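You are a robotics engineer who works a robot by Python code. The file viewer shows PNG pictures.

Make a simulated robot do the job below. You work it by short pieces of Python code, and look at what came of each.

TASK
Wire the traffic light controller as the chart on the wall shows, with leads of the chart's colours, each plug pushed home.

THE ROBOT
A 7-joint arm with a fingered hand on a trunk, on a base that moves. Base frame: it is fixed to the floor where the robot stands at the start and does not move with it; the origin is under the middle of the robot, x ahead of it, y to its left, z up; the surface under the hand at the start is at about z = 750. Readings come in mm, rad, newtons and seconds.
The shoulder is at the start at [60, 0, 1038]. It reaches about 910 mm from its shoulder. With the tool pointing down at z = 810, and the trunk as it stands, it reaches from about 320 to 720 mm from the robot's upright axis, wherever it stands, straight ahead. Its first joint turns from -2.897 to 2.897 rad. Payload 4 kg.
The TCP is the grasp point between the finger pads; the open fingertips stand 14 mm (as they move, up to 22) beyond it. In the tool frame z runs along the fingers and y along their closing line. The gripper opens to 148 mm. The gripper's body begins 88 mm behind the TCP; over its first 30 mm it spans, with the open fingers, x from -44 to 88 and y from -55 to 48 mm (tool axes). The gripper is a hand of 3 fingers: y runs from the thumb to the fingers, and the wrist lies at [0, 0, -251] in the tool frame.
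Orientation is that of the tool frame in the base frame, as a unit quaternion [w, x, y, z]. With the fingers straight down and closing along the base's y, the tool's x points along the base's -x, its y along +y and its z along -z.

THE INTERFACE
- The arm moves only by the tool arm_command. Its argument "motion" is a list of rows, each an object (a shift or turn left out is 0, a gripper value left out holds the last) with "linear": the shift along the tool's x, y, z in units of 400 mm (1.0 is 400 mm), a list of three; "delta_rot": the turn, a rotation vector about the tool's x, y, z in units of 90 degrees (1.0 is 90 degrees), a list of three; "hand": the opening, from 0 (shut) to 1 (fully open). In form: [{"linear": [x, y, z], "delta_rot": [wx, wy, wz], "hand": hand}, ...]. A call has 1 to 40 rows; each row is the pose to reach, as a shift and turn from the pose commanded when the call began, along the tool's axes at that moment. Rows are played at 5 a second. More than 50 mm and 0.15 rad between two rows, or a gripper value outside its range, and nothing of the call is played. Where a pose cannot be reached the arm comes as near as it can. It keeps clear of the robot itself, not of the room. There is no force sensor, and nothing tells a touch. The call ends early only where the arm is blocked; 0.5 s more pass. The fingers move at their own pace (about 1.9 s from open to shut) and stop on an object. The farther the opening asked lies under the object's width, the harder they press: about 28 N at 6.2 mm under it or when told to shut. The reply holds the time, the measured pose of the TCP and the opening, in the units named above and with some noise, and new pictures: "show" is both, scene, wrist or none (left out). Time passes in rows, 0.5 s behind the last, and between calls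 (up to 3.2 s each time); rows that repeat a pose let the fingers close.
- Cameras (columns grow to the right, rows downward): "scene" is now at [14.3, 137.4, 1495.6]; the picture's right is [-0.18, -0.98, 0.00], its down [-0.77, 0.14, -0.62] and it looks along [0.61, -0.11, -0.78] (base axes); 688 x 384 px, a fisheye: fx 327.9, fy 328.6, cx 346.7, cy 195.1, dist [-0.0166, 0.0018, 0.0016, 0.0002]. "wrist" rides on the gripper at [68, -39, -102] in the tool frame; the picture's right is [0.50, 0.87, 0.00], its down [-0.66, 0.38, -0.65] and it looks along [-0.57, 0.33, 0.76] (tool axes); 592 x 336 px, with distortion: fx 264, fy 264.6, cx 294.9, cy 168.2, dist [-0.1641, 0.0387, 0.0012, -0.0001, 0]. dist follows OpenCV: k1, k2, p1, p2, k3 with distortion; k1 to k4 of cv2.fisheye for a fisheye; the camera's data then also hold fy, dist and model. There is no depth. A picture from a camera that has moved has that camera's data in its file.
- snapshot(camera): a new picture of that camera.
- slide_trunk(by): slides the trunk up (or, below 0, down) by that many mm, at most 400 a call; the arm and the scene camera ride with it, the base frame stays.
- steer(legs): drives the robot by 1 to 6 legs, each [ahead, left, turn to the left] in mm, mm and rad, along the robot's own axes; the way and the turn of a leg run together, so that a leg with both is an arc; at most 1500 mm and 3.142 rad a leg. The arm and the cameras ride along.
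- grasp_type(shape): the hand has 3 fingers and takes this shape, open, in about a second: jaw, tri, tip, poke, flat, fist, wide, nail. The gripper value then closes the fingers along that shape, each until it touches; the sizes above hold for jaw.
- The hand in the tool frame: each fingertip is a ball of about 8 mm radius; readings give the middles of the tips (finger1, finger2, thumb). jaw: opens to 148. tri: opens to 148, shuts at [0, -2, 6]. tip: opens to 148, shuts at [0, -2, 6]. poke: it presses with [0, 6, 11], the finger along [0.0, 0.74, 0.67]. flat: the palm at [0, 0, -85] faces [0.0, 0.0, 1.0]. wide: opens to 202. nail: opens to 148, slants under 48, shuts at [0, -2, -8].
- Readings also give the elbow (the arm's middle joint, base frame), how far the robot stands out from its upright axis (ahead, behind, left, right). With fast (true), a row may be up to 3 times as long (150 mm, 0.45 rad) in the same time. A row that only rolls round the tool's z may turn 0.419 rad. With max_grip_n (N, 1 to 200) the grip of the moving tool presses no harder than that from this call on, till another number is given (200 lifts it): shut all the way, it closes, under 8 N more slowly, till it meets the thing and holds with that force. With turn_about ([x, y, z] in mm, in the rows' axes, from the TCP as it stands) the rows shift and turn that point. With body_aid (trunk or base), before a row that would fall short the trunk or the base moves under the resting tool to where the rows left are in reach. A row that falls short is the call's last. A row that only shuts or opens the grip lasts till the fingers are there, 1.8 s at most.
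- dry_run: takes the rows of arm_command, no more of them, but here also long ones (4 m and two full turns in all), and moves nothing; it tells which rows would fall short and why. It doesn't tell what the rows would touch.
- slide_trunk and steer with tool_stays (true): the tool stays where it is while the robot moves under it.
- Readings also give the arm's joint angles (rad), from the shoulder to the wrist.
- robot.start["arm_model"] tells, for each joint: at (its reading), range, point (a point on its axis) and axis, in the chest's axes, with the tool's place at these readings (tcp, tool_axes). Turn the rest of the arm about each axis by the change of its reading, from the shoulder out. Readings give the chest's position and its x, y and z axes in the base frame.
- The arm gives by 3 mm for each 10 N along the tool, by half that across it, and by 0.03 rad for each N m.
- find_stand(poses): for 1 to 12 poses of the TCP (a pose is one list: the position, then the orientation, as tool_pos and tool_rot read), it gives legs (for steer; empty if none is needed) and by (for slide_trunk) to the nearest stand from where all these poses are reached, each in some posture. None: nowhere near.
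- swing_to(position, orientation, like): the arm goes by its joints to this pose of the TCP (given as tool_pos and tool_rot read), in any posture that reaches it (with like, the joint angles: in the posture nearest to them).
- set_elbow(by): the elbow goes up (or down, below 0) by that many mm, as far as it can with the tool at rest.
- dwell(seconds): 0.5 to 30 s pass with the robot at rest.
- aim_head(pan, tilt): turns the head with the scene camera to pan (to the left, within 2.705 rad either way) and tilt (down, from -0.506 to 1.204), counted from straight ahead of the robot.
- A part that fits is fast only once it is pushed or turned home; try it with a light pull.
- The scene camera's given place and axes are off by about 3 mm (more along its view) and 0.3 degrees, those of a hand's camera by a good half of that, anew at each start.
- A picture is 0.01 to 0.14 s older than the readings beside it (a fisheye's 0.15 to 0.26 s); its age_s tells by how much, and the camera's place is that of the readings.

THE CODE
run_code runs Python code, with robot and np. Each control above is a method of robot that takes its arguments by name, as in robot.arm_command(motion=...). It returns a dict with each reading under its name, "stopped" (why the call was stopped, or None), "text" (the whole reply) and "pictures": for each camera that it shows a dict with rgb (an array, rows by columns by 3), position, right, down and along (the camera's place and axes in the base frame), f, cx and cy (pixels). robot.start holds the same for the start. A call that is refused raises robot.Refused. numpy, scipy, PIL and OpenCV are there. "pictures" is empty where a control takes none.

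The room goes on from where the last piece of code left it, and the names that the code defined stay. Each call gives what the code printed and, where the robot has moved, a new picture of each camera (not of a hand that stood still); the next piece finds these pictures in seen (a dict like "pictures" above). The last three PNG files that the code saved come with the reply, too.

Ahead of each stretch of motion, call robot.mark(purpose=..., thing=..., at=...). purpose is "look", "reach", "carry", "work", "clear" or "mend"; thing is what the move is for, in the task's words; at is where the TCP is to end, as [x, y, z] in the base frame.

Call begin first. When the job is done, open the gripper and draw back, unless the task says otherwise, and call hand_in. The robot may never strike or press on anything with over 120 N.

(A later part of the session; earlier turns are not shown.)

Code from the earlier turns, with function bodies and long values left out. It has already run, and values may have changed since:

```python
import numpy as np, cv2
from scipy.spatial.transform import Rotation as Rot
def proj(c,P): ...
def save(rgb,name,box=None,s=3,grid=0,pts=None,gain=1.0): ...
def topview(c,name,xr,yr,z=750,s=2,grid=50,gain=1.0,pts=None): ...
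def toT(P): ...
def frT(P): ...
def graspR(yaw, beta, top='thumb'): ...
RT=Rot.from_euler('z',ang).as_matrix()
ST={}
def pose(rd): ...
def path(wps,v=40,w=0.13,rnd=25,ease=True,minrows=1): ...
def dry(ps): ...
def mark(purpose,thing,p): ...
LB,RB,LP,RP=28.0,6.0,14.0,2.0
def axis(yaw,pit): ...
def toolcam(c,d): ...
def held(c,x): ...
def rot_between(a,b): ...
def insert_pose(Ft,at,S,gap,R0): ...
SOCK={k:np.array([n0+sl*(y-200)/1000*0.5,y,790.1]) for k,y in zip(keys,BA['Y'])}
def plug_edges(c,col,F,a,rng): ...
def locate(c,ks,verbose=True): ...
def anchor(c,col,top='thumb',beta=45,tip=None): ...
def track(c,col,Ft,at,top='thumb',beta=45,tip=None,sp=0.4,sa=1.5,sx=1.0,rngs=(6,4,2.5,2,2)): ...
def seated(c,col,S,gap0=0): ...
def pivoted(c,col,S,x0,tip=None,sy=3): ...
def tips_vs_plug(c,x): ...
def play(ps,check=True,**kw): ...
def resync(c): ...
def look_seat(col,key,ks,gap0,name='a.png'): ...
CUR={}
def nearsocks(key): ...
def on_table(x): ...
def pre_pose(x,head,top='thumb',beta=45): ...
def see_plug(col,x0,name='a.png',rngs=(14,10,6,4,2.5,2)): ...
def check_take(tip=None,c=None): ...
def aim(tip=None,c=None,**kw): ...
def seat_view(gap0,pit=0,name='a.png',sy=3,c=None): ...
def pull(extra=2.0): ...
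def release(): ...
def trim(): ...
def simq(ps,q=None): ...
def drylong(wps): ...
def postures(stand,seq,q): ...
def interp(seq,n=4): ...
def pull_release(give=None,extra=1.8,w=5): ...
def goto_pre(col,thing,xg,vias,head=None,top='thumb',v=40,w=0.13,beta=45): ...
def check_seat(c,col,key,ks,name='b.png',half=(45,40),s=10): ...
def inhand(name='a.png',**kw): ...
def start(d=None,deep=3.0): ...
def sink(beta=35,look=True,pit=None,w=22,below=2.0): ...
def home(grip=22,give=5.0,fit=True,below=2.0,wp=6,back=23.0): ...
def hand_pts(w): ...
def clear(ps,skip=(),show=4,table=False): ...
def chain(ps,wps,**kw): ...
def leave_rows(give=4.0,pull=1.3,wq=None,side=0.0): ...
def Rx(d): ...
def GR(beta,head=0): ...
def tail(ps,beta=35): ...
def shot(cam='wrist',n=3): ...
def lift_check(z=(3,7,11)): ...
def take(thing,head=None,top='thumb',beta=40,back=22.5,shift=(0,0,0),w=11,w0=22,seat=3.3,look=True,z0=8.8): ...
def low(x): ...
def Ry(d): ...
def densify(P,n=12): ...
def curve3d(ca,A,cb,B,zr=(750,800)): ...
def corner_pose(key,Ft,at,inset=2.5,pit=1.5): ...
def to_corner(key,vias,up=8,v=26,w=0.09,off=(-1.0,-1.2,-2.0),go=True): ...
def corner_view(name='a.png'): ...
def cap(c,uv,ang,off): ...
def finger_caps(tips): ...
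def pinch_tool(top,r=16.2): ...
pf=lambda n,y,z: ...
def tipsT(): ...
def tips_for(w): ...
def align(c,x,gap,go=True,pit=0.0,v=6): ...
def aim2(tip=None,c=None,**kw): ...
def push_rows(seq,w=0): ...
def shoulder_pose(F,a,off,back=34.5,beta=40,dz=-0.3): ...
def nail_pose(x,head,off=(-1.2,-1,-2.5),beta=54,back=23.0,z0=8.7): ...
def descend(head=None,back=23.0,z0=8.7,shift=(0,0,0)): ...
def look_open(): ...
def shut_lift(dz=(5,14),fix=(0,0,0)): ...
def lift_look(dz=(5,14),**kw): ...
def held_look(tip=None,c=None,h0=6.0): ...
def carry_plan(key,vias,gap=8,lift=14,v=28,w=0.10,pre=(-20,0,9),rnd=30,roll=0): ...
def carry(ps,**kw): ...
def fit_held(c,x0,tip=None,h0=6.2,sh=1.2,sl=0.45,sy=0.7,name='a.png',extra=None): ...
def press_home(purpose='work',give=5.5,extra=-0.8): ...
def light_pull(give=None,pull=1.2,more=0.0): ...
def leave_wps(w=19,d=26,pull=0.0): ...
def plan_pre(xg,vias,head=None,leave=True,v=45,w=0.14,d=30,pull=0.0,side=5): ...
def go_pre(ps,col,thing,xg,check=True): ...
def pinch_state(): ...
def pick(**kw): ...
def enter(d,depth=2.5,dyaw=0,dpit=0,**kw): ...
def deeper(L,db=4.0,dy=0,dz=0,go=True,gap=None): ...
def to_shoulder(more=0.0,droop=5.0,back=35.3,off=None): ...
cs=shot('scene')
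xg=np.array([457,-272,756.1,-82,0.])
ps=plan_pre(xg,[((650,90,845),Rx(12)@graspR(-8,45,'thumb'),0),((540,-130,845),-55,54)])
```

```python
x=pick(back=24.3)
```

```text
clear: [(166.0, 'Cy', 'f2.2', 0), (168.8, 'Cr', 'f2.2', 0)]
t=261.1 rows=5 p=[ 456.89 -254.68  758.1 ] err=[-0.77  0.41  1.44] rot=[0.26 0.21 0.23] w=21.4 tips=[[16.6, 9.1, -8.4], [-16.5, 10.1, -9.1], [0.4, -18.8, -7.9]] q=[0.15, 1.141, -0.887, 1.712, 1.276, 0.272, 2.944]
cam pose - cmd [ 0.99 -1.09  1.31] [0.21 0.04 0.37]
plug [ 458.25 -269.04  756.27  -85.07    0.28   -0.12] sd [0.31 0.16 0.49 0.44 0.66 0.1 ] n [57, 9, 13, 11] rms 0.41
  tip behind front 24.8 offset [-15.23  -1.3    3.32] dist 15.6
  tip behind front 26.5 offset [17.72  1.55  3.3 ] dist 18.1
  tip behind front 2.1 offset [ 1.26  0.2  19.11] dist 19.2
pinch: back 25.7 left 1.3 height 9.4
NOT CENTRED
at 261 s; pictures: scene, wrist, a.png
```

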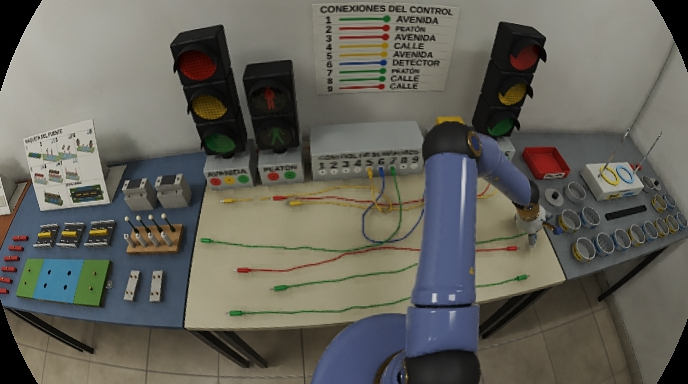

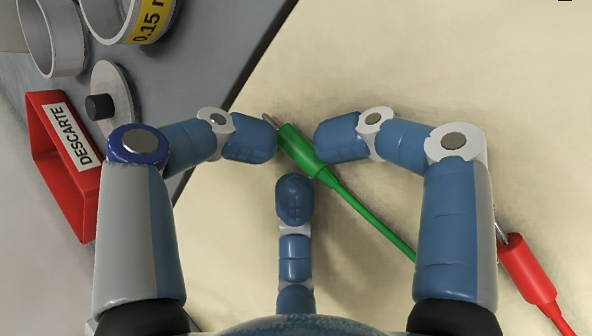

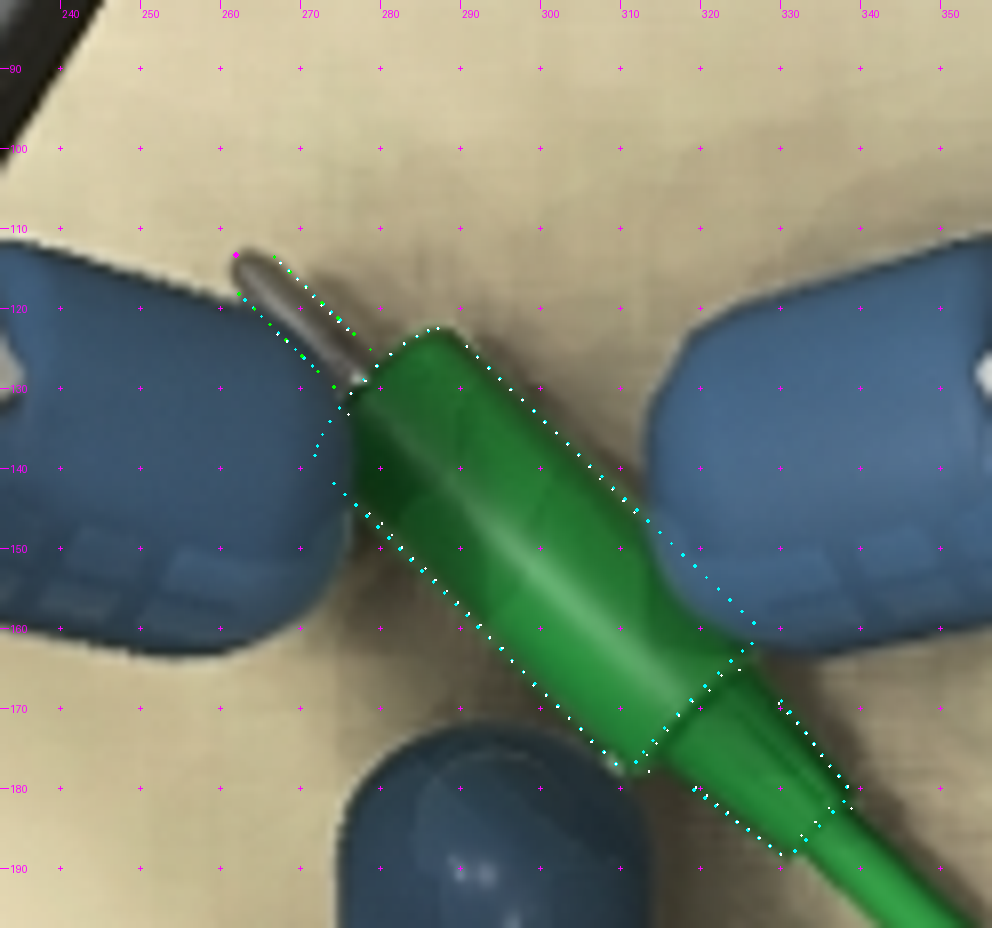

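```python
shut_lift(fix=np.array([-0.75,-0.75,0.4]))
print(ST['rd']['text'][-700:])
if 7<ST['rd']['grip_width']<14: x=lift_look()
```

```text
t=261.8 rows=1 p=[ 457.79 -256.27  757.7 ] err=[ 0.88 -0.43  1.84] rot=[0.29 0.07 0.16] w=10.3 tips=[[12.2, 5.3, -8.0], [-12.7, 6.4, -8.3], [-0.4, -12.7, -8.4]] q=[0.154, 1.14, -0.883, 1.712, 1.279, 0.269, 2.941]
cam pose - cmd [ 1.44 -1.1   1.8 ] [ 0.25 -0.04  0.34]
plug [ 458.83 -269.23  756.4   -86.25    1.55   -0.01] sd [0.42 0.22 0.66 1.13 1.79 0.13] n [42, 5, 11, 11] rms 0.43
  tip behind front 20.7 offset [-12.18  -0.66   5.2 ] dist 13.3
  tip behind front 22.7 offset [12.62  0.96  4.88] dist 13.6
  tip behind front 6.5 offset [ 0.87  0.48 15.67] dist 15.7
time_s: 261.8
tool_pos: [341.7, -398.1, 757.7]
tool_rot: [-0.039, 0.12, 0.944, -0.304]
grip_width: 10.3
shape: nail
fingertips: [[12.2, 5.3, -8.0], [-12.7, 6.4, -8.3], [-0.4, -12.7, -8.4]]
joint angles: [0.154, 1.14, -0.883, 1.712, 1.279, 0.269, 2.941]
elbow: [431.1, 3.4, 1152.0]
joints allow a turn about the tool's z of: [0.175, -6.283]
trunk travel left (down, up): [-468.0, 122.0]
robot x, y, heading: [109.2, 196.8, -0.343]
stands out: [478.0, 333.0, 327.0, 516.0]
chest position: [108.0, 195.7, 1031.6]
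chest axes: [[0.9422, -0.3352, 0.0003], [0.3352, 0.9422, -0.0004], [-0.0001, 0.0005, 1.0]]
head pan, tilt: [-0.119, 0.88]
t=262.8 rows=2 p=[ 456.44 -257.82  769.4 ] err=[-0.47 -1.99 -1.66] rot=[0.01 0.3  0.31] w=9.8 tips=[[12.0, 5.3, -8.1], [-12.7, 6.4, -8.3], [0.2, -10.2, -9.2]] q=[0.136, 1.127, -0.915, 1.721, 1.255, 0.293, 2.958]
cam pose - cmd [ 0.08 -0.63 -1.77] [0.24 0.1  0.38]
plug [ 458.44 -268.92  766.16  -84.69   -4.99    0.08] sd [0.33 0.16 0.53 0.54 0.87 0.11] n [38, 5, 12, 12] rms 0.41
held: back 22.5 lat 0.1 up -4.4 yaw -0.5 pitch -4.7 tip in tool [ -0.05 -18.95  19.  ]
at 263 s; pictures: scene, wrist, b.png, a.png
```

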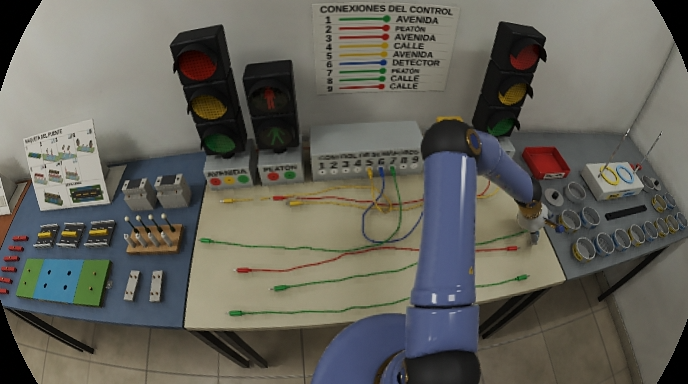

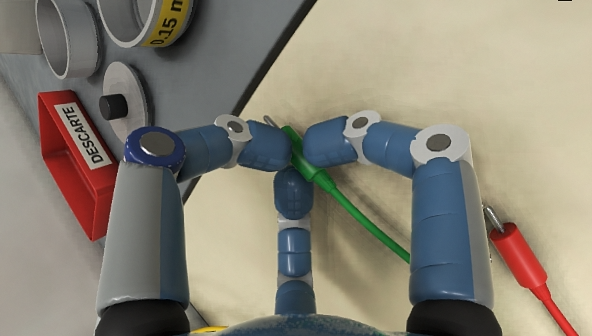

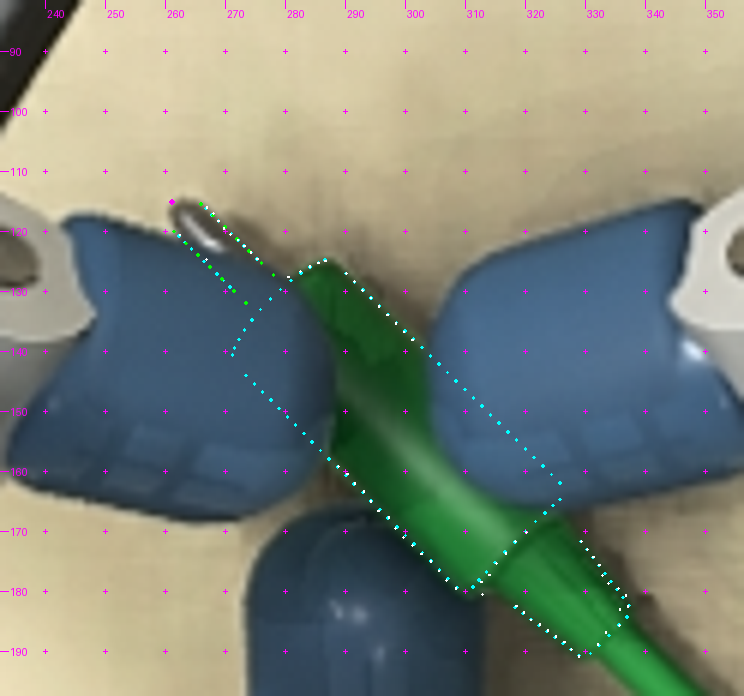

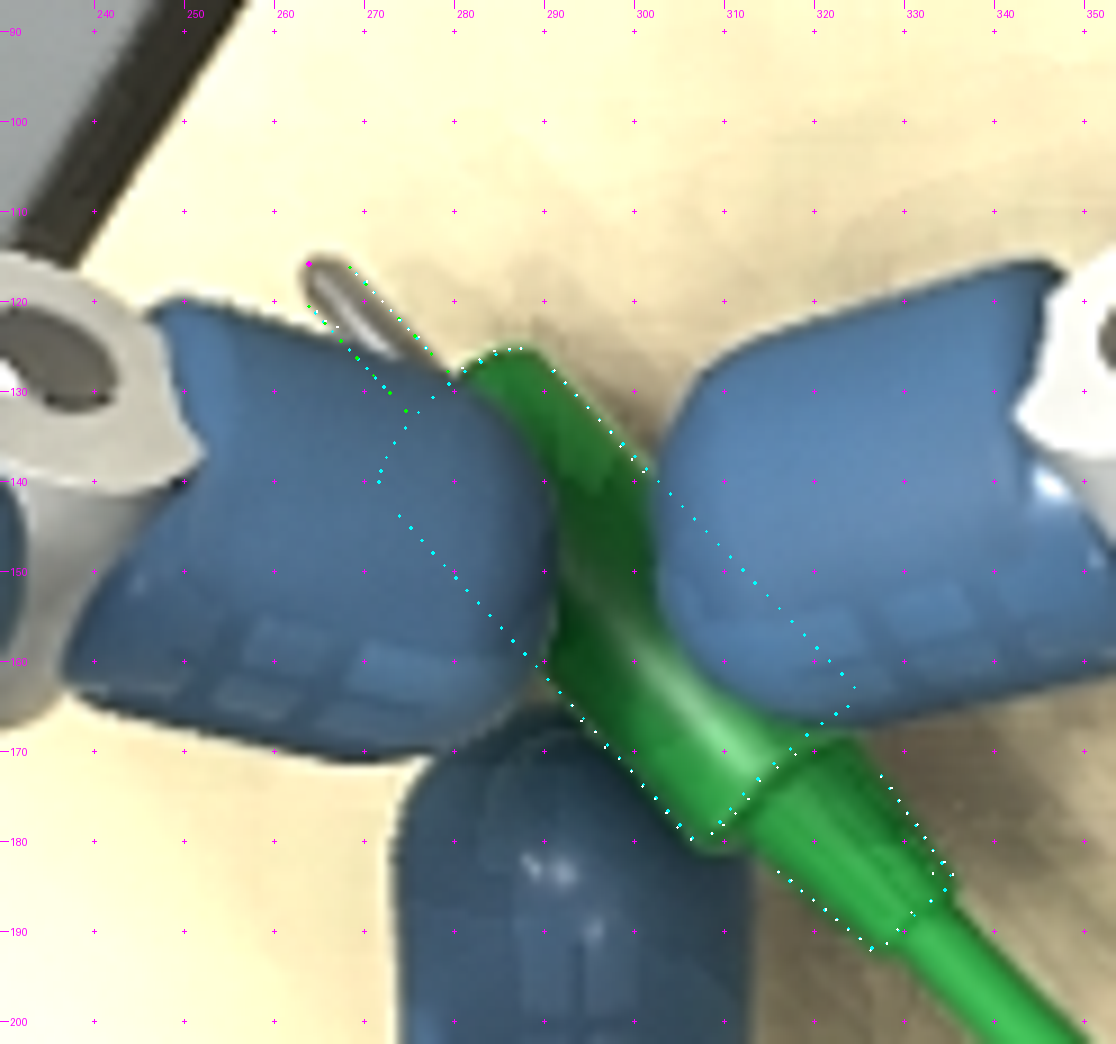

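```python
FT0=np.array([0,-7.0,11.0]); AT0=np.array([0,-0.71,0.704]); AT0/=np.linalg.norm(AT0)
CUR['ks']=['Cg']
ps=carry_plan('Cg',[((520,-258,800),-52,52),((610,-262,810),Rx(12)@graspR(-14,47,'thumb'),0)],roll=18,gap=7.5)
```

```text
Ft [-0.11 -7.09 11.09] at [ 0.01 -0.71  0.7 ] pI [ 686.85 -255.08  794.59]
clear: [(15.2, 'CAL', 'th.1', 18), (16.6, 'Cy', 'f2.1', 18), (22.3, 'table', 'f2.0', 0), (31.2, 'hCAL', 'th.2', 18)]
19 rows; would fall short: row 18, 19 (row 18: the arm is stretched; short by 12.0 mm and 0.017 rad; no clear posture reaches the last pose from here; it does with the base 0.0 mm ahead and -100.0 to the left; it does with the tool turned by [-0.332, -0.175, -0.367] rad about the base axes; with body_aid the robot looks for a place from which the rows are in reach)
fingertips at the last pose, as now bent (base frame): [[543.0, -484.0, 791.0], [551.0, -463.0, 798.0], [556.0, -481.0, 807.0]]
q range [ 0.1   0.92 -0.97  0.41  1.19  0.2   1.67  0.  ] [ 0.87  1.48 -0.3   1.74  1.8   1.16  2.95 27.32] end [ 0.85  1.48 -0.3   0.41  1.19  1.16  1.97 27.32]
at 263 s; pictures: scene, wrist
```

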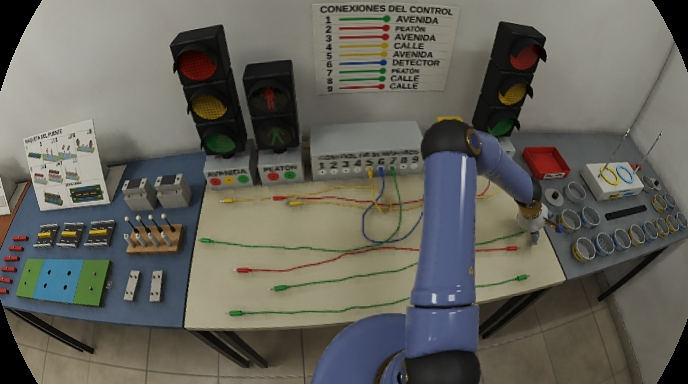

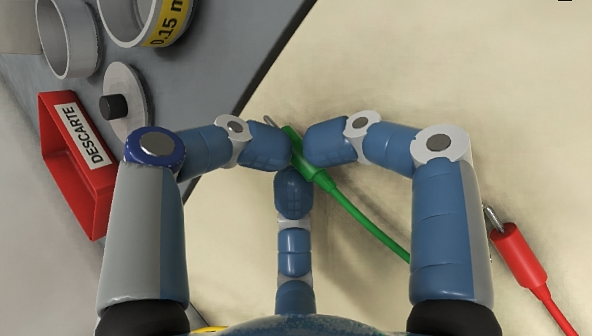

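```python
def P7(p,R):
    q=Rot.from_matrix(RT@R).as_quat(); return [float(v) for v in frT(p)]+[float(q[3]),float(q[0]),float(q[1]),float(q[2])]
print(P7(ST['p'],ST['R']), ST['rd']['tool_pos'], ST['rd']['tool_rot'])
Rv=graspR(180,90,'thumb'); print(Rv)
for lean in (0,10,20,30,40):
    R=Ry(-lean)@Rv
    r=robot.find_stand(poses=[P7(np.array([890,-115,762.]),R)]); print(lean,R[:,2],r['text'] if isinstance(r,dict) else r)
r=robot.find_stand(poses=[P7(ps[-1][0]+[20,0,0],ps[-1][1])]); print(r['text'])
print(robot.start['arm_model'])
```

```text
[341.0217833128088, -397.39388477165375, 771.0562463423828, -0.03942373730709391, 0.12133378728396474, 0.9432850095548021, -0.30649187876560063] [339.9, -399.1, 769.4] [-0.041, 0.118, 0.944, -0.306]
[[ 0.  1. -0.]
 [ 1. -0.  0.]
 [ 0. -0. -1.]]
0 [-0.  0. -1.] legs: [[300.0, -150.0, 0.0]]
by: 0.0
10 [ 0.17  0.   -0.98] legs: [[300.0, -75.0, 0.0]]
by: 0.0
20 [ 0.34  0.   -0.94] legs: [[225.0, -150.0, 0.0]]
by: 0.0
30 [ 0.5   0.   -0.87] legs: [[225.0, -75.0, 0.0]]
by: 0.0
40 [ 0.64  0.   -0.77] legs: [[150.0, -150.0, 0.0]]
by: 0.0
legs: [[75.0, -150.0, 0.0]]
by: 0.0
{'at': [-0.71332, -0.48049, -1.00583, 2.00399, -0.40649, 1.42314, -1.74428], 'range': [[-2.86234, 2.86234], [-1.46608, 2.05949], [-2.56563, 2.56563], [0.03491, 2.56563], [-2.86234, 2.86234], [-2.00713, 2.00713], [-3.00197, 3.00197]], 'point': [[60.0, 0.0, -161.7], [60.0, 0.0, 0.2], [24.7, -30.5, 89.7], [-24.3, -113.8, 307.7], [78.9, -146.5, 325.6], [293.1, -184.1, 293.2], [293.1, -184.1, 223.2]], 'axis': [[0.0, 0.0, -1.0], [-0.6544, 0.7562, 0.0], [-0.3495, -0.3025, 0.8868], [0.216, 0.895, 0.3904], [0.9742, -0.1707, -0.1476], [0.1725, 0.985, -0.0007], [-0.0006, -0.0006, -1.0]], 'slides': [False, False, False, False, False, False, False], 'tcp': [293.0, -184.2, 42.5], 'tool_axes':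 [[-1.0, -0.0002, 0.0006], [-0.0002, 1.0, -0.0006], [-0.0006, -0.0006, -1.0]]}
at 263 s; pictures: scene, wrist
```

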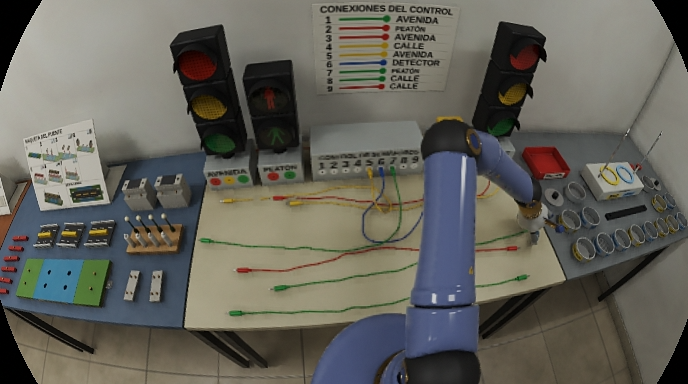

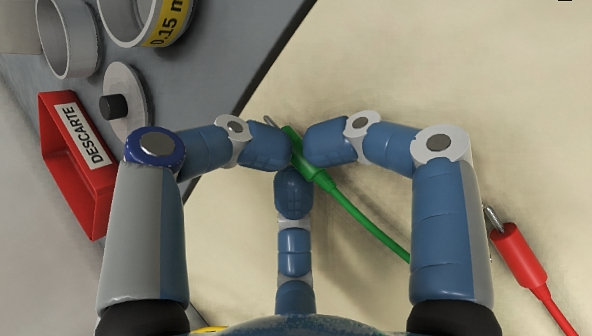

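```python
pics={k:v for k,v in globals().items() if isinstance(v,dict) and 'rgb' in v}
for k,v in pics.items(): print(k,v['rgb'].shape,np.round(v['position']),np.round(v['along'],2))
cs=shot('scene'); save(cs['rgb'],'s.png',box=(200,230,560,384),s=4,gain=1.4)
print(robot.start['text'])
save(robot.start['pictures']['wrist']['rgb'],'w0.png',s=2); save(robot.start['pictures']['scene']['rgb'],'s0.png',s=2)
```

```text
S1 (384, 688, 3) [  29.  142. 1525.] [ 0.85 -0.08 -0.52]
S0 (384, 688, 3) [  14.  137. 1496.] [ 0.61 -0.11 -0.78]
W0 (336, 592, 3) [ 225. -224. 1182.] [ 0.56  0.33 -0.76]
W1 (336, 592, 3) [ 225. -224. 1182.] [ 0.56  0.33 -0.76]
c (336, 592, 3) [640.  37. 851.] [ 0.31  0.85 -0.42]
Wt (336, 592, 3) [  68.  -40. -102.] [-0.56  0.33  0.76]
S2 (384, 688, 3) [  -8.  132. 1476.] [ 0.34 -0.12 -0.93]
S3 (384, 688, 3) [ 170.  325. 1497.] [ 0.57 -0.28 -0.77]
W3 (336, 592, 3) [ 246.  -89. 1183.] [ 0.64  0.12 -0.76]
WA (336, 592, 3) [576. 463. 935.] [ 0.58  0.35 -0.74]
WB (336, 592, 3) [599. 512. 883.] [ 0.56  0.37 -0.74]
WC (336, 592, 3) [597. 529. 863.] [ 0.57  0.37 -0.74]
WD (336, 592, 3) [583. 518. 911.] [ 0.57  0.37 -0.74]
WE (336, 592, 3) [600. 511. 882.] [ 0.55  0.39 -0.74]
WF (336, 592, 3) [599. 527. 864.] [ 0.56  0.38 -0.74]
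WG (336, 592, 3) [599. 529. 863.] [ 0.56  0.39 -0.74]
WH (336, 592, 3) [585. 519. 912.] [ 0.55  0.39 -0.74]
ct (336, 592, 3) [  68.  -40. -104.] [-0.56  0.33  0.76]
WI (336, 592, 3) [621. 485. 895.] [-0.56  0.31 -0.77]
WJ (336, 592, 3) [622. 501. 870.] [-0.56  0.31 -0.77]
WK (336, 592, 3) [621. 501. 866.] [-0.57  0.31 -0.76]
WL (336, 592, 3) [622. 502. 910.] [-0.57  0.31 -0.76]
WM (336, 592, 3) [628. 114. 900.] [ 0.31  0.57 -0.76]
cK (336, 592, 3) [621. 500. 868.] [-0.57  0.31 -0.77]
cH (336, 592, 3) [584. 518. 913.] [ 0.55  0.39 -0.74]
cM (336, 592, 3) [628. 114. 901.] [ 0.31  0.57 -0.76]
WN (336, 592, 3) [640. 111. 901.] [ 0.31  0.57 -0.76]
WO (336, 592, 3) [646. 111. 902.] [ 0.31  0.57 -0.76]
WP (336, 592, 3) [645. 111. 901.] [ 0.31  0.57 -0.76]
WQ (336, 592, 3) [618. 112. 886.] [ 0.46  0.56 -0.68]
SQ (384, 688, 3) [  48.  360. 1496.] [ 0.63 -0.08 -0.77]
WR (336, 592, 3) [615. 112. 882.] [ 0.49  0.56 -0.66]
WS (336, 592, 3) [624. 110. 887.] [ 0.43  0.57 -0.7 ]
WT (336, 592, 3) [629. 111. 889.] [ 0.43  0.57 -0.7 ]
WU (336, 592, 3) [636. 110. 888.] [ 0.43  0.57 -0.7 ]
WV (336, 592, 3) [634. 111. 885.] [ 0.43  0.57 -0.7 ]
WW (336, 592, 3) [614. 112. 911.] [ 0.43  0.57 -0.7 ]
SW (384, 688, 3) [  48.  360. 1496.] [ 0.63 -0.07 -0.77]
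cs (384, 688, 3) [  48.  360. 1492.] [ 0.63 -0.07 -0.77]
cw (336, 592, 3) [644. 198. 904.] [ 0.37  0.17 -0.91]
c1 (336, 592, 3) [686. -31. 865.] [-0.18  0.57 -0.8 ]
c2 (336, 592, 3) [685. -32. 879.] [-0.18  0.57 -0.8 ]
cA (336, 592, 3) [ 631. -278.  889.] [ 0.43  0.57 -0.7 ]
cB (336, 592, 3) [ 638. -277.  887.] [ 0.43  0.56 -0.7 ]
cC (336, 592, 3) [ 642. -277.  889.] [ 0.43  0.56 -0.7 ]
cw2 (336, 592, 3) [606. 138. 922.] [ 0.2   0.6  -0.78]
cP (336, 592, 3) [650. 157. 935.] [-0.06  0.44 -0.89]
cG (336, 592, 3) [639. -10. 890.] [ 0.03  0.66 -0.75]
cc (336, 592, 3) [639. -10. 890.] [ 0.03  0.66 -0.75]
cT (336, 592, 3) [686. -30. 866.] [-0.18  0.57 -0.8 ]
c3 (336, 592, 3) [685. -32. 879.] [-0.18  0.57 -0.8 ]
c4 (336, 592, 3) [685. -32. 879.] [-0.18  0.57 -0.8 ]
time_s: 0.0
tool_pos: [293.2, -183.6, 1079.7]
tool_rot: [0.0, 0.0, 1.0, 0.0]
grip_width: 147.9
shape: jaw
fingertips: [[71.1, 41.1, 5.2], [-71.3, 41.1, 5.9], [1.0, -82.3, 6.2]]
joint angles: [-0.714, -0.48, -1.005, 2.004, -0.407, 1.422, -1.744]
elbow: [-24.4, -114.6, 1342.9]
trunk travel left (down, up): [-473.0, 117.0]
robot x, y, heading: [-1.0, 2.5, 0.004]
stands out: [376.0, 285.0, 325.0, 275.0]
chest position: [-0.1, -0.5, 1037.4]
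chest axes: [[1.0, 0.0, 0.0], [0.0, 1.0, 0.0], [0.0, 0.0, 1.0]]
head pan, tilt: [-0.182, 0.899]
at 263 s; pictures: s.png, w0.png, s0.png
```

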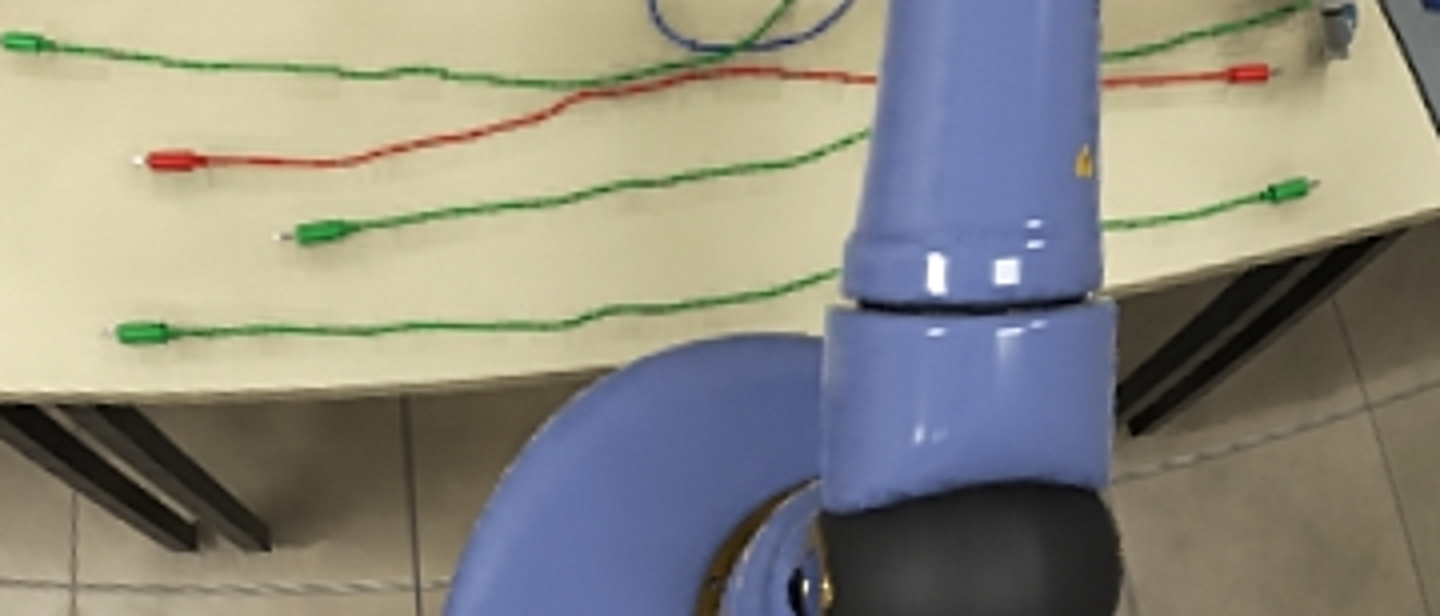

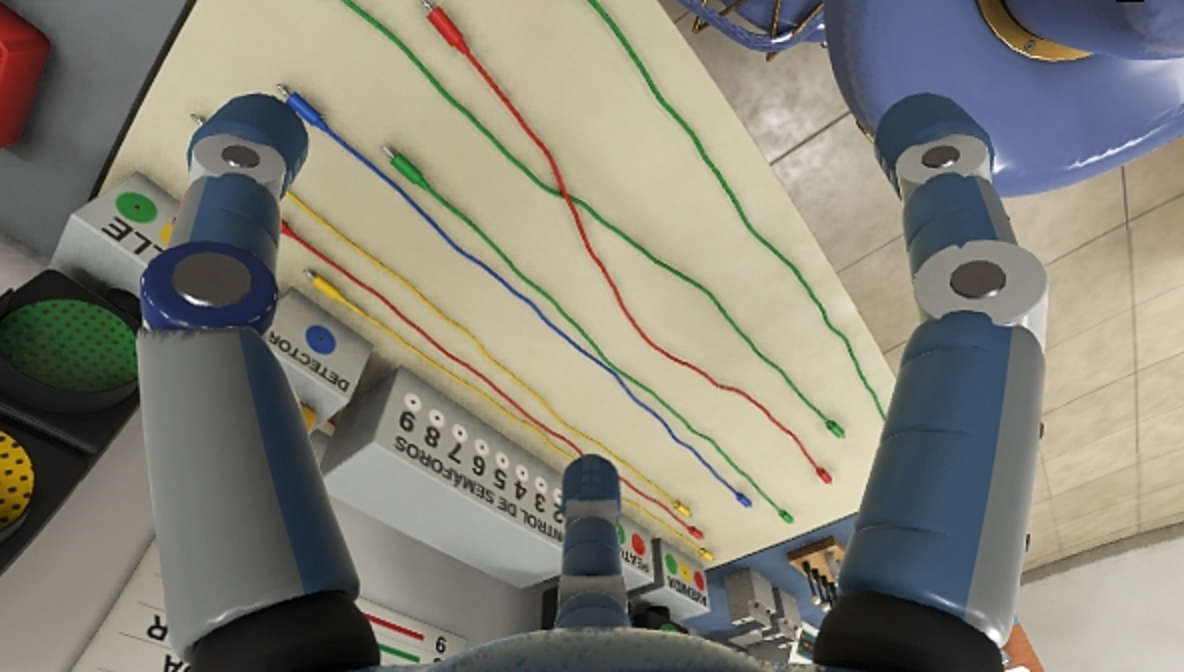

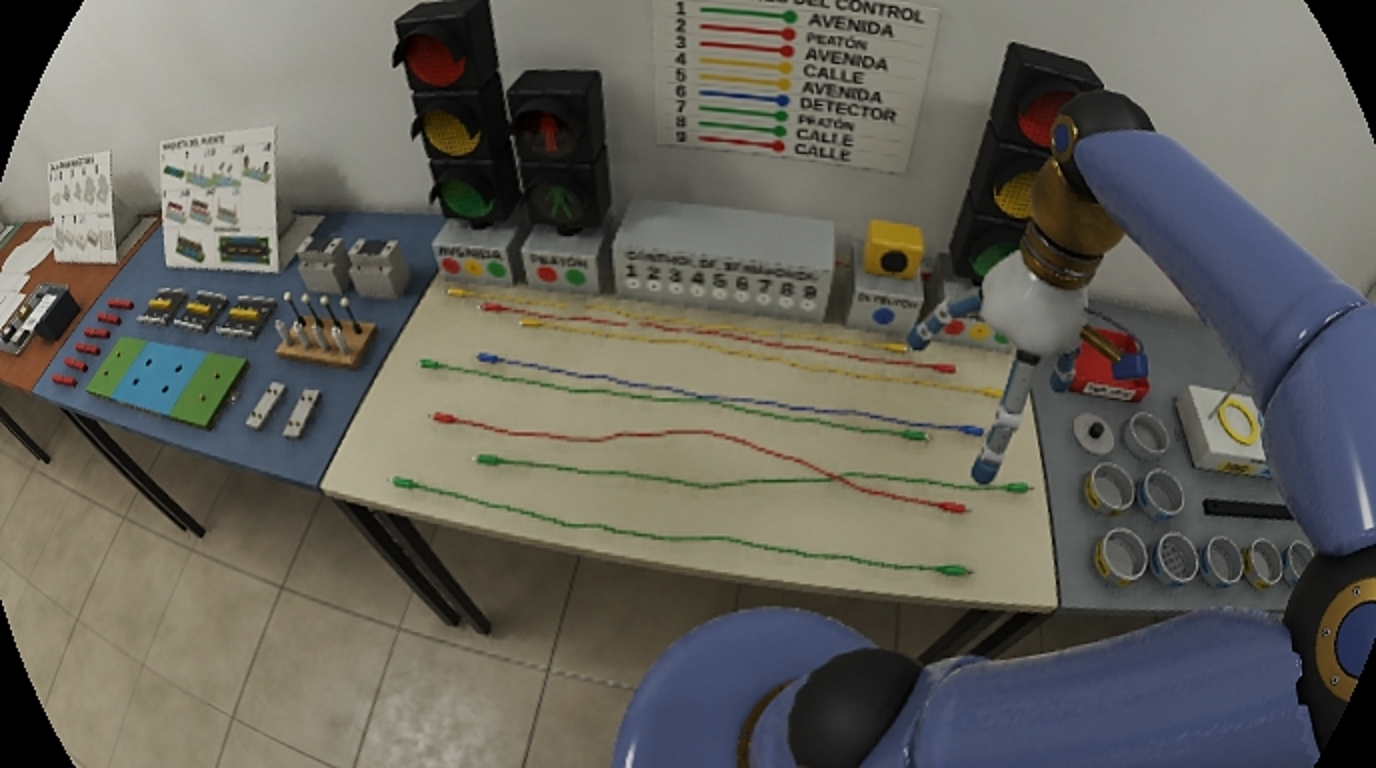

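```python
p0,R0=ST['p'].copy(),ST['R']
pA=np.array([570,-258,806.]); RA=Rx(8)@graspR(-28,49,'thumb')
ps=path([(p0+[0,0,14],R0,0),(np.array([510,-258,802.]),graspR(-56,52,'thumb'),None),(pA,RA,None)],v=28,w=0.10,rnd=30)
clear(ps,table=True); dry(ps)
mark('carry',CUR['thing']+' to socket Cg',CUR['pI']); play(ps,max_grip_n=10)
rd=robot.steer(legs=[[0,-160,0]],tool_stays=True); print(rd['text'])
print(pose(rd)[0],pA, toT([rd['robot x, y, heading'][0],rd['robot x, y, heading'][1],0]))
```

```text
clear: [(22.1, 'table', 'f2.0', 0), (108.7, 'Cy', 'f2.1', 12), (119.9, 'Cr', 'f2.1', 12), (130.7, 'CAL', 'th.1', 12)]
13 rows; every row is in reach
fingertips at the last pose, as now bent (base frame): [[430.0, -440.0, 806.0], [448.0, -424.0, 809.0], [447.0, -443.0, 818.0]]
t=266.0 rows=13 p=[ 569.72 -259.46  804.2 ] err=[-0.28 -1.46 -1.8 ] rot=[-0.06  0.07 -0.01] w=8.9 tips=[[11.0, 6.0, -8.5], [-12.7, 6.4, -8.3], [0.4, -10.6, -9.6]] q=[1.033, 0.932, 0.164, 1.44, 0.826, 0.328, 1.983]
time_s: 269.7
tool_pos: [445.8, -437.2, 803.8]
tool_rot: [0.167, -0.318, 0.891, -0.278]
grip_width: 9.9
shape: nail
fingertips: [[11.0, 6.0, -8.5], [-12.1, 5.5, -8.7], [-0.6, -10.1, -8.9]]
joint angles: [1.246, 0.826, 0.688, 1.965, 0.881, -0.206, 1.873]
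elbow: [128.1, -240.2, 1241.4]
trunk travel left (down, up): [-470.0, 120.0]
robot x, y, heading: [54.6, 44.7, -0.344]
stands out: [559.0, 333.0, 327.0, 408.0]
chest position: [55.5, 47.3, 1033.7]
chest axes: [[0.9422, -0.3351, 0.0], [0.3351, 0.9422, -0.0002], [0.0001, 0.0002, 1.0]]
head pan, tilt: [-0.119, 0.88]
[ 568.99 -257.17  803.8 ] [ 570. -258.  806.] [35.89 60.75  0.  ]
at 270 s; pictures: scene, wrist
```

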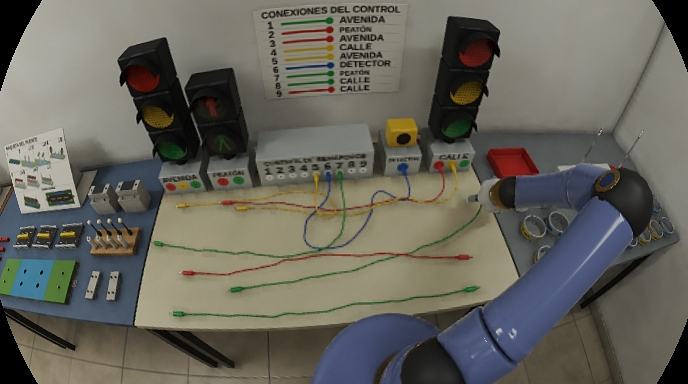

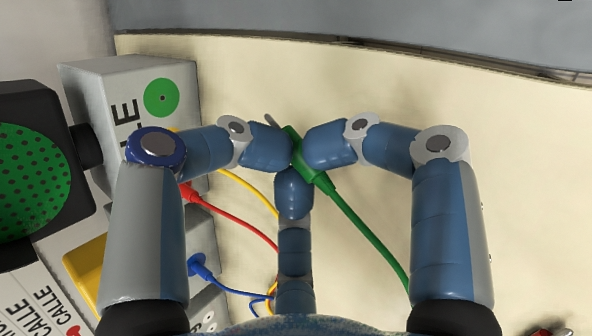

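```python
ST['rd']=rd; c=shot(); print(np.degrees(Rot.from_matrix(pose(rd)[1]@ST['R'].T).as_rotvec()))
x=held_look(c=c)
print(locate(c,['Cg']))
```

```text
cam pose - cmd [-0.96  0.63 -1.96] [ 0.04 -0.02  0.13]
[-0.14 -0.   -0.03]
plug [ 579.99 -262.78  800.76  -28.16   -7.03    0.22] sd [0.36 0.33 0.55 0.73 0.87 0.11] n [38, 6, 9, 14] rms 0.54
held: back 22.6 lat -0.0 up -3.9 yaw -0.9 pitch -8.2 tip in tool [  0.24 -17.75  19.77]
sockets shift [ 0.48  0.07 -1.   -0.07] sd [0.59 0.17 0.31 0.05] [('Cg', 48)] expected [ 0.03 -0.1   0.12]
[ 0.48  0.07 -1.  ]
at 270 s; pictures: a.png
```

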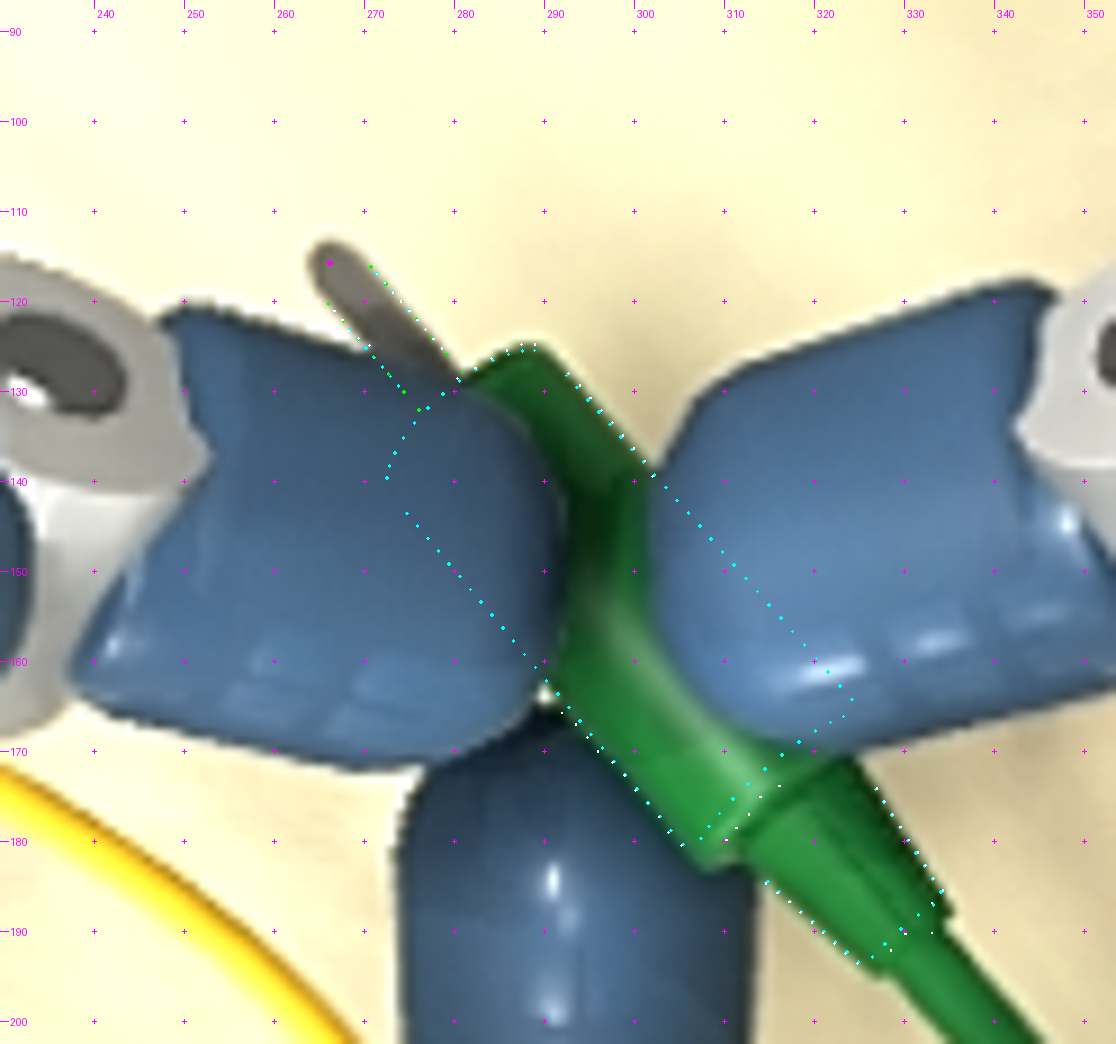

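```python
from scipy.ndimage import map_coordinates
def find_tip(c,x,rng=6.5):
    a=axis(x[3],x[4]); T=proj(c,x[:3]+a*LP)[0]; B=proj(c,x[:3]+a*(LP-6))[0]; u=(T-B)/np.linalg.norm(T-B); v=np.array([-u[1],u[0]])
    s=np.arange(-rng-2,rng+2,0.25); im=c['rgb'].astype(float)
    prof=np.mean([[map_coordinates(im[...,k],((T+s[:,None]*u+t*v)[:,::-1]).T,order=1) for k in range(3)] for t in (-0.8,0,0.8)],0)
    g=np.linalg.norm(prof[:,6:]-prof[:,:-6],axis=0); sm=s[3:-3]; ok=abs(sm)<=rng
    cand=[i for i in range(1,len(g)-1) if ok[i] and g[i]>=g[i-1] and g[i]>=g[i+1] and g[i]>0.55*g[ok].max()]
    i=cand[-1]; print('tip edge at',round(sm[i],2),'strength',round(g[i]),'others',[(sm[j],round(g[j])) for j in cand[:-1]])
    return T+(sm[i]-0.3)*u
def aim3(c=None,sy=1.5,tip='auto',**kw):
    c=c or shot()
    if isinstance(tip,str):
        F0=c['tp']+c['tR']@CUR['Ft']; a0=c['tR']@CUR['at']
        x=fit_held(c,np.r_[F0,np.degrees(np.arctan2(a0[1],a0[0])),np.degrees(np.arcsin(a0[2]))],h0=6.0,sy=2.5,name=None)
        CUR['Ft'],CUR['at']=held(c,x); tip=find_tip(c,x)
    d=aim2(c=c,tip=tip,h0=6.0,sy=sy,**kw); CUR['Ft'],CUR['at']=held(c,CUR['xa']); return d
tip=find_tip(c,CUR['xl']); print(tip)
x=fit_held(c,CUR['xl'][:5],tip=tip,h0=6,sy=1.5); CUR['Ft'],CUR['at']=held(c,x)
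def approach(key,roll,gap=7.5,vias=(),pre=(-20,0,7),off=None,v=24):
    CUR.update(roll=roll,key=key); Ft,at=CUR['Ft'],CUR['at']
    b=np.degrees(np.arctan2(-at[1],at[2])); R0=GR(b)
    pI,RI=insert_pose(Ft,at,SOCK[key]+[-0.5,0.3,-0.6],gap,R0); pI=pI-off; CUR['pI']=pI
    ps=path(list(vias)+[(pI+pre,RI,None),(pI,RI,None)],v=v,w=0.1,rnd=20); clear(ps,table=True); dry(ps); return ps
ps=approach('Cg',18,off=c['tp']-c['cp'])
```

```text
tip edge at 2.25 strength 148 others []
[264.92 114.22]
plug [ 579.5  -263.41  801.7   -30.55   -4.28    0.17] sd [0.31 0.24 0.42 0.61 0.72 0.11] n [38, 6, 11, 15] rms 0.51
held: back 22.2 lat 0.1 up -4.1 yaw -3.0 pitch -5.2 tip in tool [  1.41 -18.76  18.32]
clear: [(12.5, 'CAL', 'th.1', 8), (17.9, 'Cy', 'f2.1', 8), (26.8, 'hCAL', 'th.2', 8), (28.6, 'table', 'f1.1', 8)]
9 rows; every row is in reach
fingertips at the last pose, as now bent (base frame): [[544.0, -484.0, 791.0], [550.0, -463.0, 798.0], [558.0, -481.0, 805.0]]
at 270 s; pictures: scene, wrist, a.png
```

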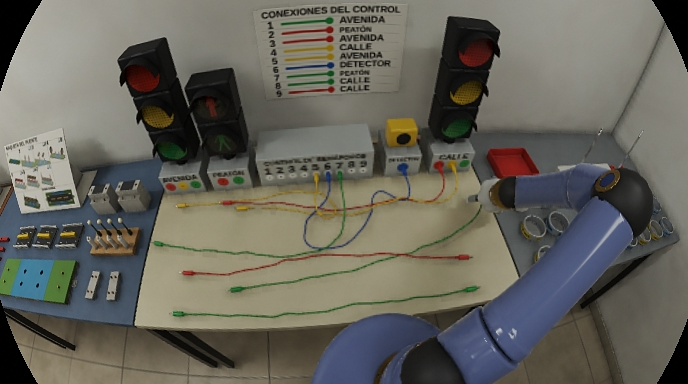

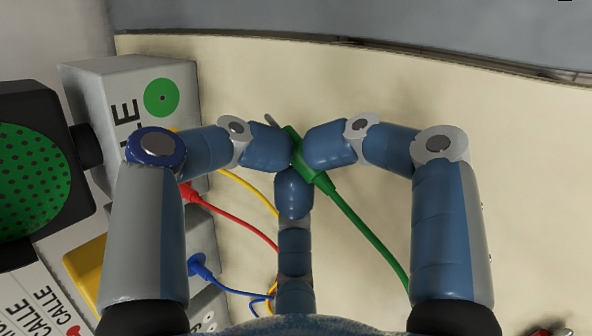

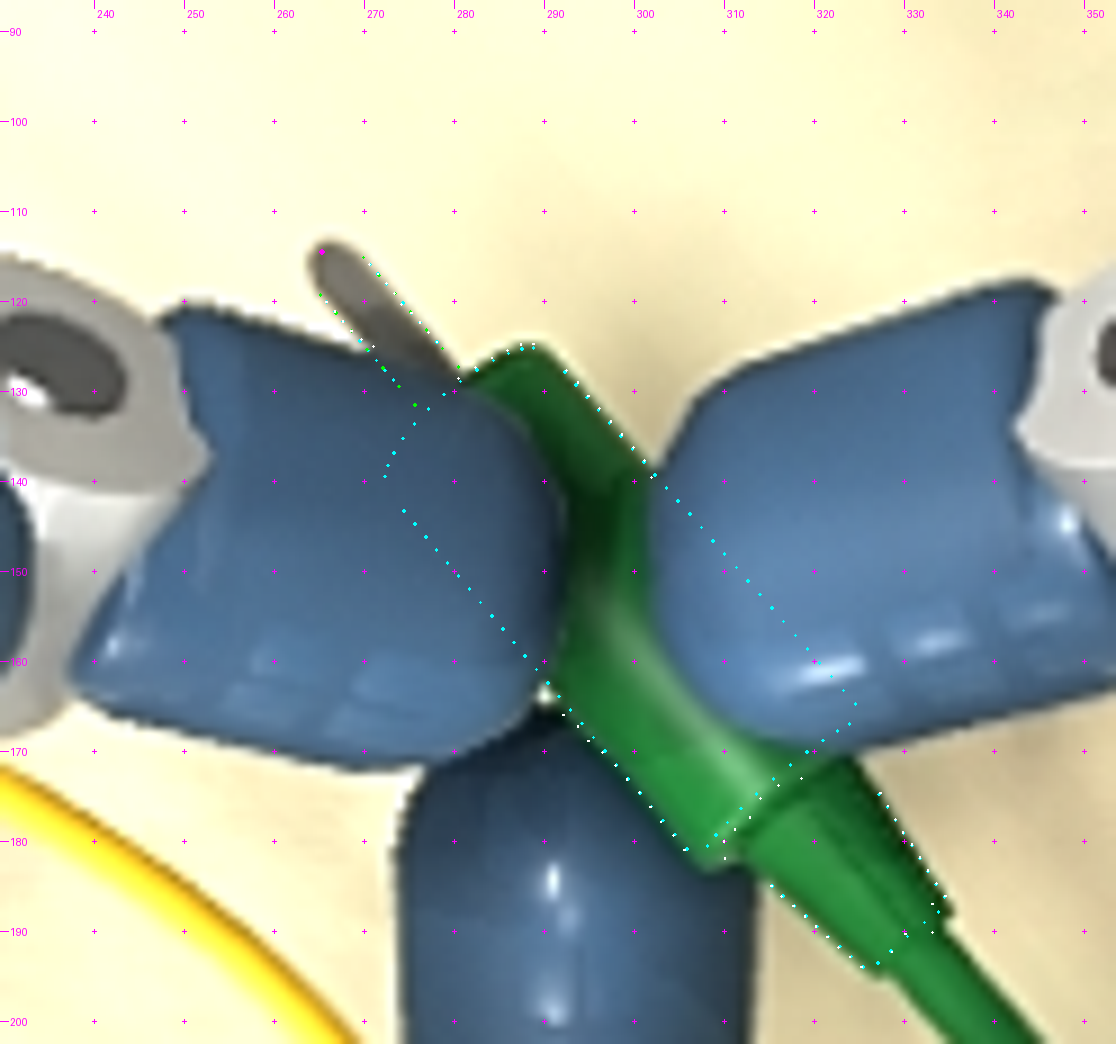

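```python
def approach(key,roll,gap=7.5,vias=(),pre=(-20,0,7),off=None,v=24,nose=3.0):
    CUR.update(roll=roll,key=key); Ft,at=CUR['Ft'],CUR['at']
    b=np.degrees(np.arctan2(-at[1],at[2])); R0=GR(b); RI=rot_between(R0@at,Rx(roll)@axis(0,nose))@R0
    pI=SOCK[key]+[-0.5-gap,0.3,-0.6]-RI@(Ft+at*LP)-off; CUR['pI']=pI
    ps=path(list(vias)+[(pI+pre,RI,None),(pI,RI,None)],v=v,w=0.1,rnd=20); clear(ps,table=True); dry(ps); return ps
def carry(ps,**kw):
    mark('carry',CUR['thing']+' to socket '+CUR['key'],CUR['pI']); play(ps,max_grip_n=10); return aim3(**kw)
ps=approach('Cg',18,off=c['tp']-c['cp']); d=carry(ps)
```

```text
clear: [(14.2, 'CAL', 'th.1', 8), (16.4, 'Cy', 'f2.1', 8), (26.4, 'table', 'f1.1', 8), (30.2, 'hCAL', 'th.2', 8)]
9 rows; every row is in reach
fingertips at the last pose, as now bent (base frame): [[544.0, -483.0, 789.0], [550.0, -462.0, 796.0], [557.0, -480.0, 804.0]]
t=271.9 rows=9 p=[ 687.48 -254.44  789.6 ] err=[-0.11  1.16 -1.84] rot=[ 0.02 -0.18  0.03] w=9.9 tips=[[11.0, 6.0, -8.5], [-12.1, 5.5, -8.7], [-0.6, -10.1, -8.9]] q=[1.038, 1.138, 0.496, 1.293, 0.679, 0.541, 1.782]
cam pose - cmd [-0.72 -0.2  -2.22] [-0.01 -0.22  0.16]
plug [ 698.97 -256.45  789.56   -3.67    6.44    0.14] sd [0.25 0.73 0.59 1.94 1.55 0.11] n [39, 5, 10, 15] rms 0.54
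held: back 21.9 lat 0.2 up -4.4 yaw -4.6 pitch -1.1 tip in tool [  2.32 -20.13  16.46]
tip edge at -0.25 strength 47 others []
sockets shift [-0.28 -0.8  -0.79 -0.02] sd [0.31 0.38 0.33 0.06] [('Cg', 36)] expected [-0.31 -0.68 -0.19]
plug [ 699.1  -255.78  789.01   -1.35    4.57    0.13] sd [0.22 0.41 0.32 0.8  0.65 0.11] n [39, 5, 10, 15] rms 0.58
held: back 22.1 lat 0.1 up -4.2 yaw -3.1 pitch -3.6 tip in tool [  1.47 -19.37  17.59]
hole - pin tip [ 7.55 -0.01 -0.91] plug yaw,pitch [-1.35  4.57]
at 272 s; pictures: scene, wrist, a.png
```

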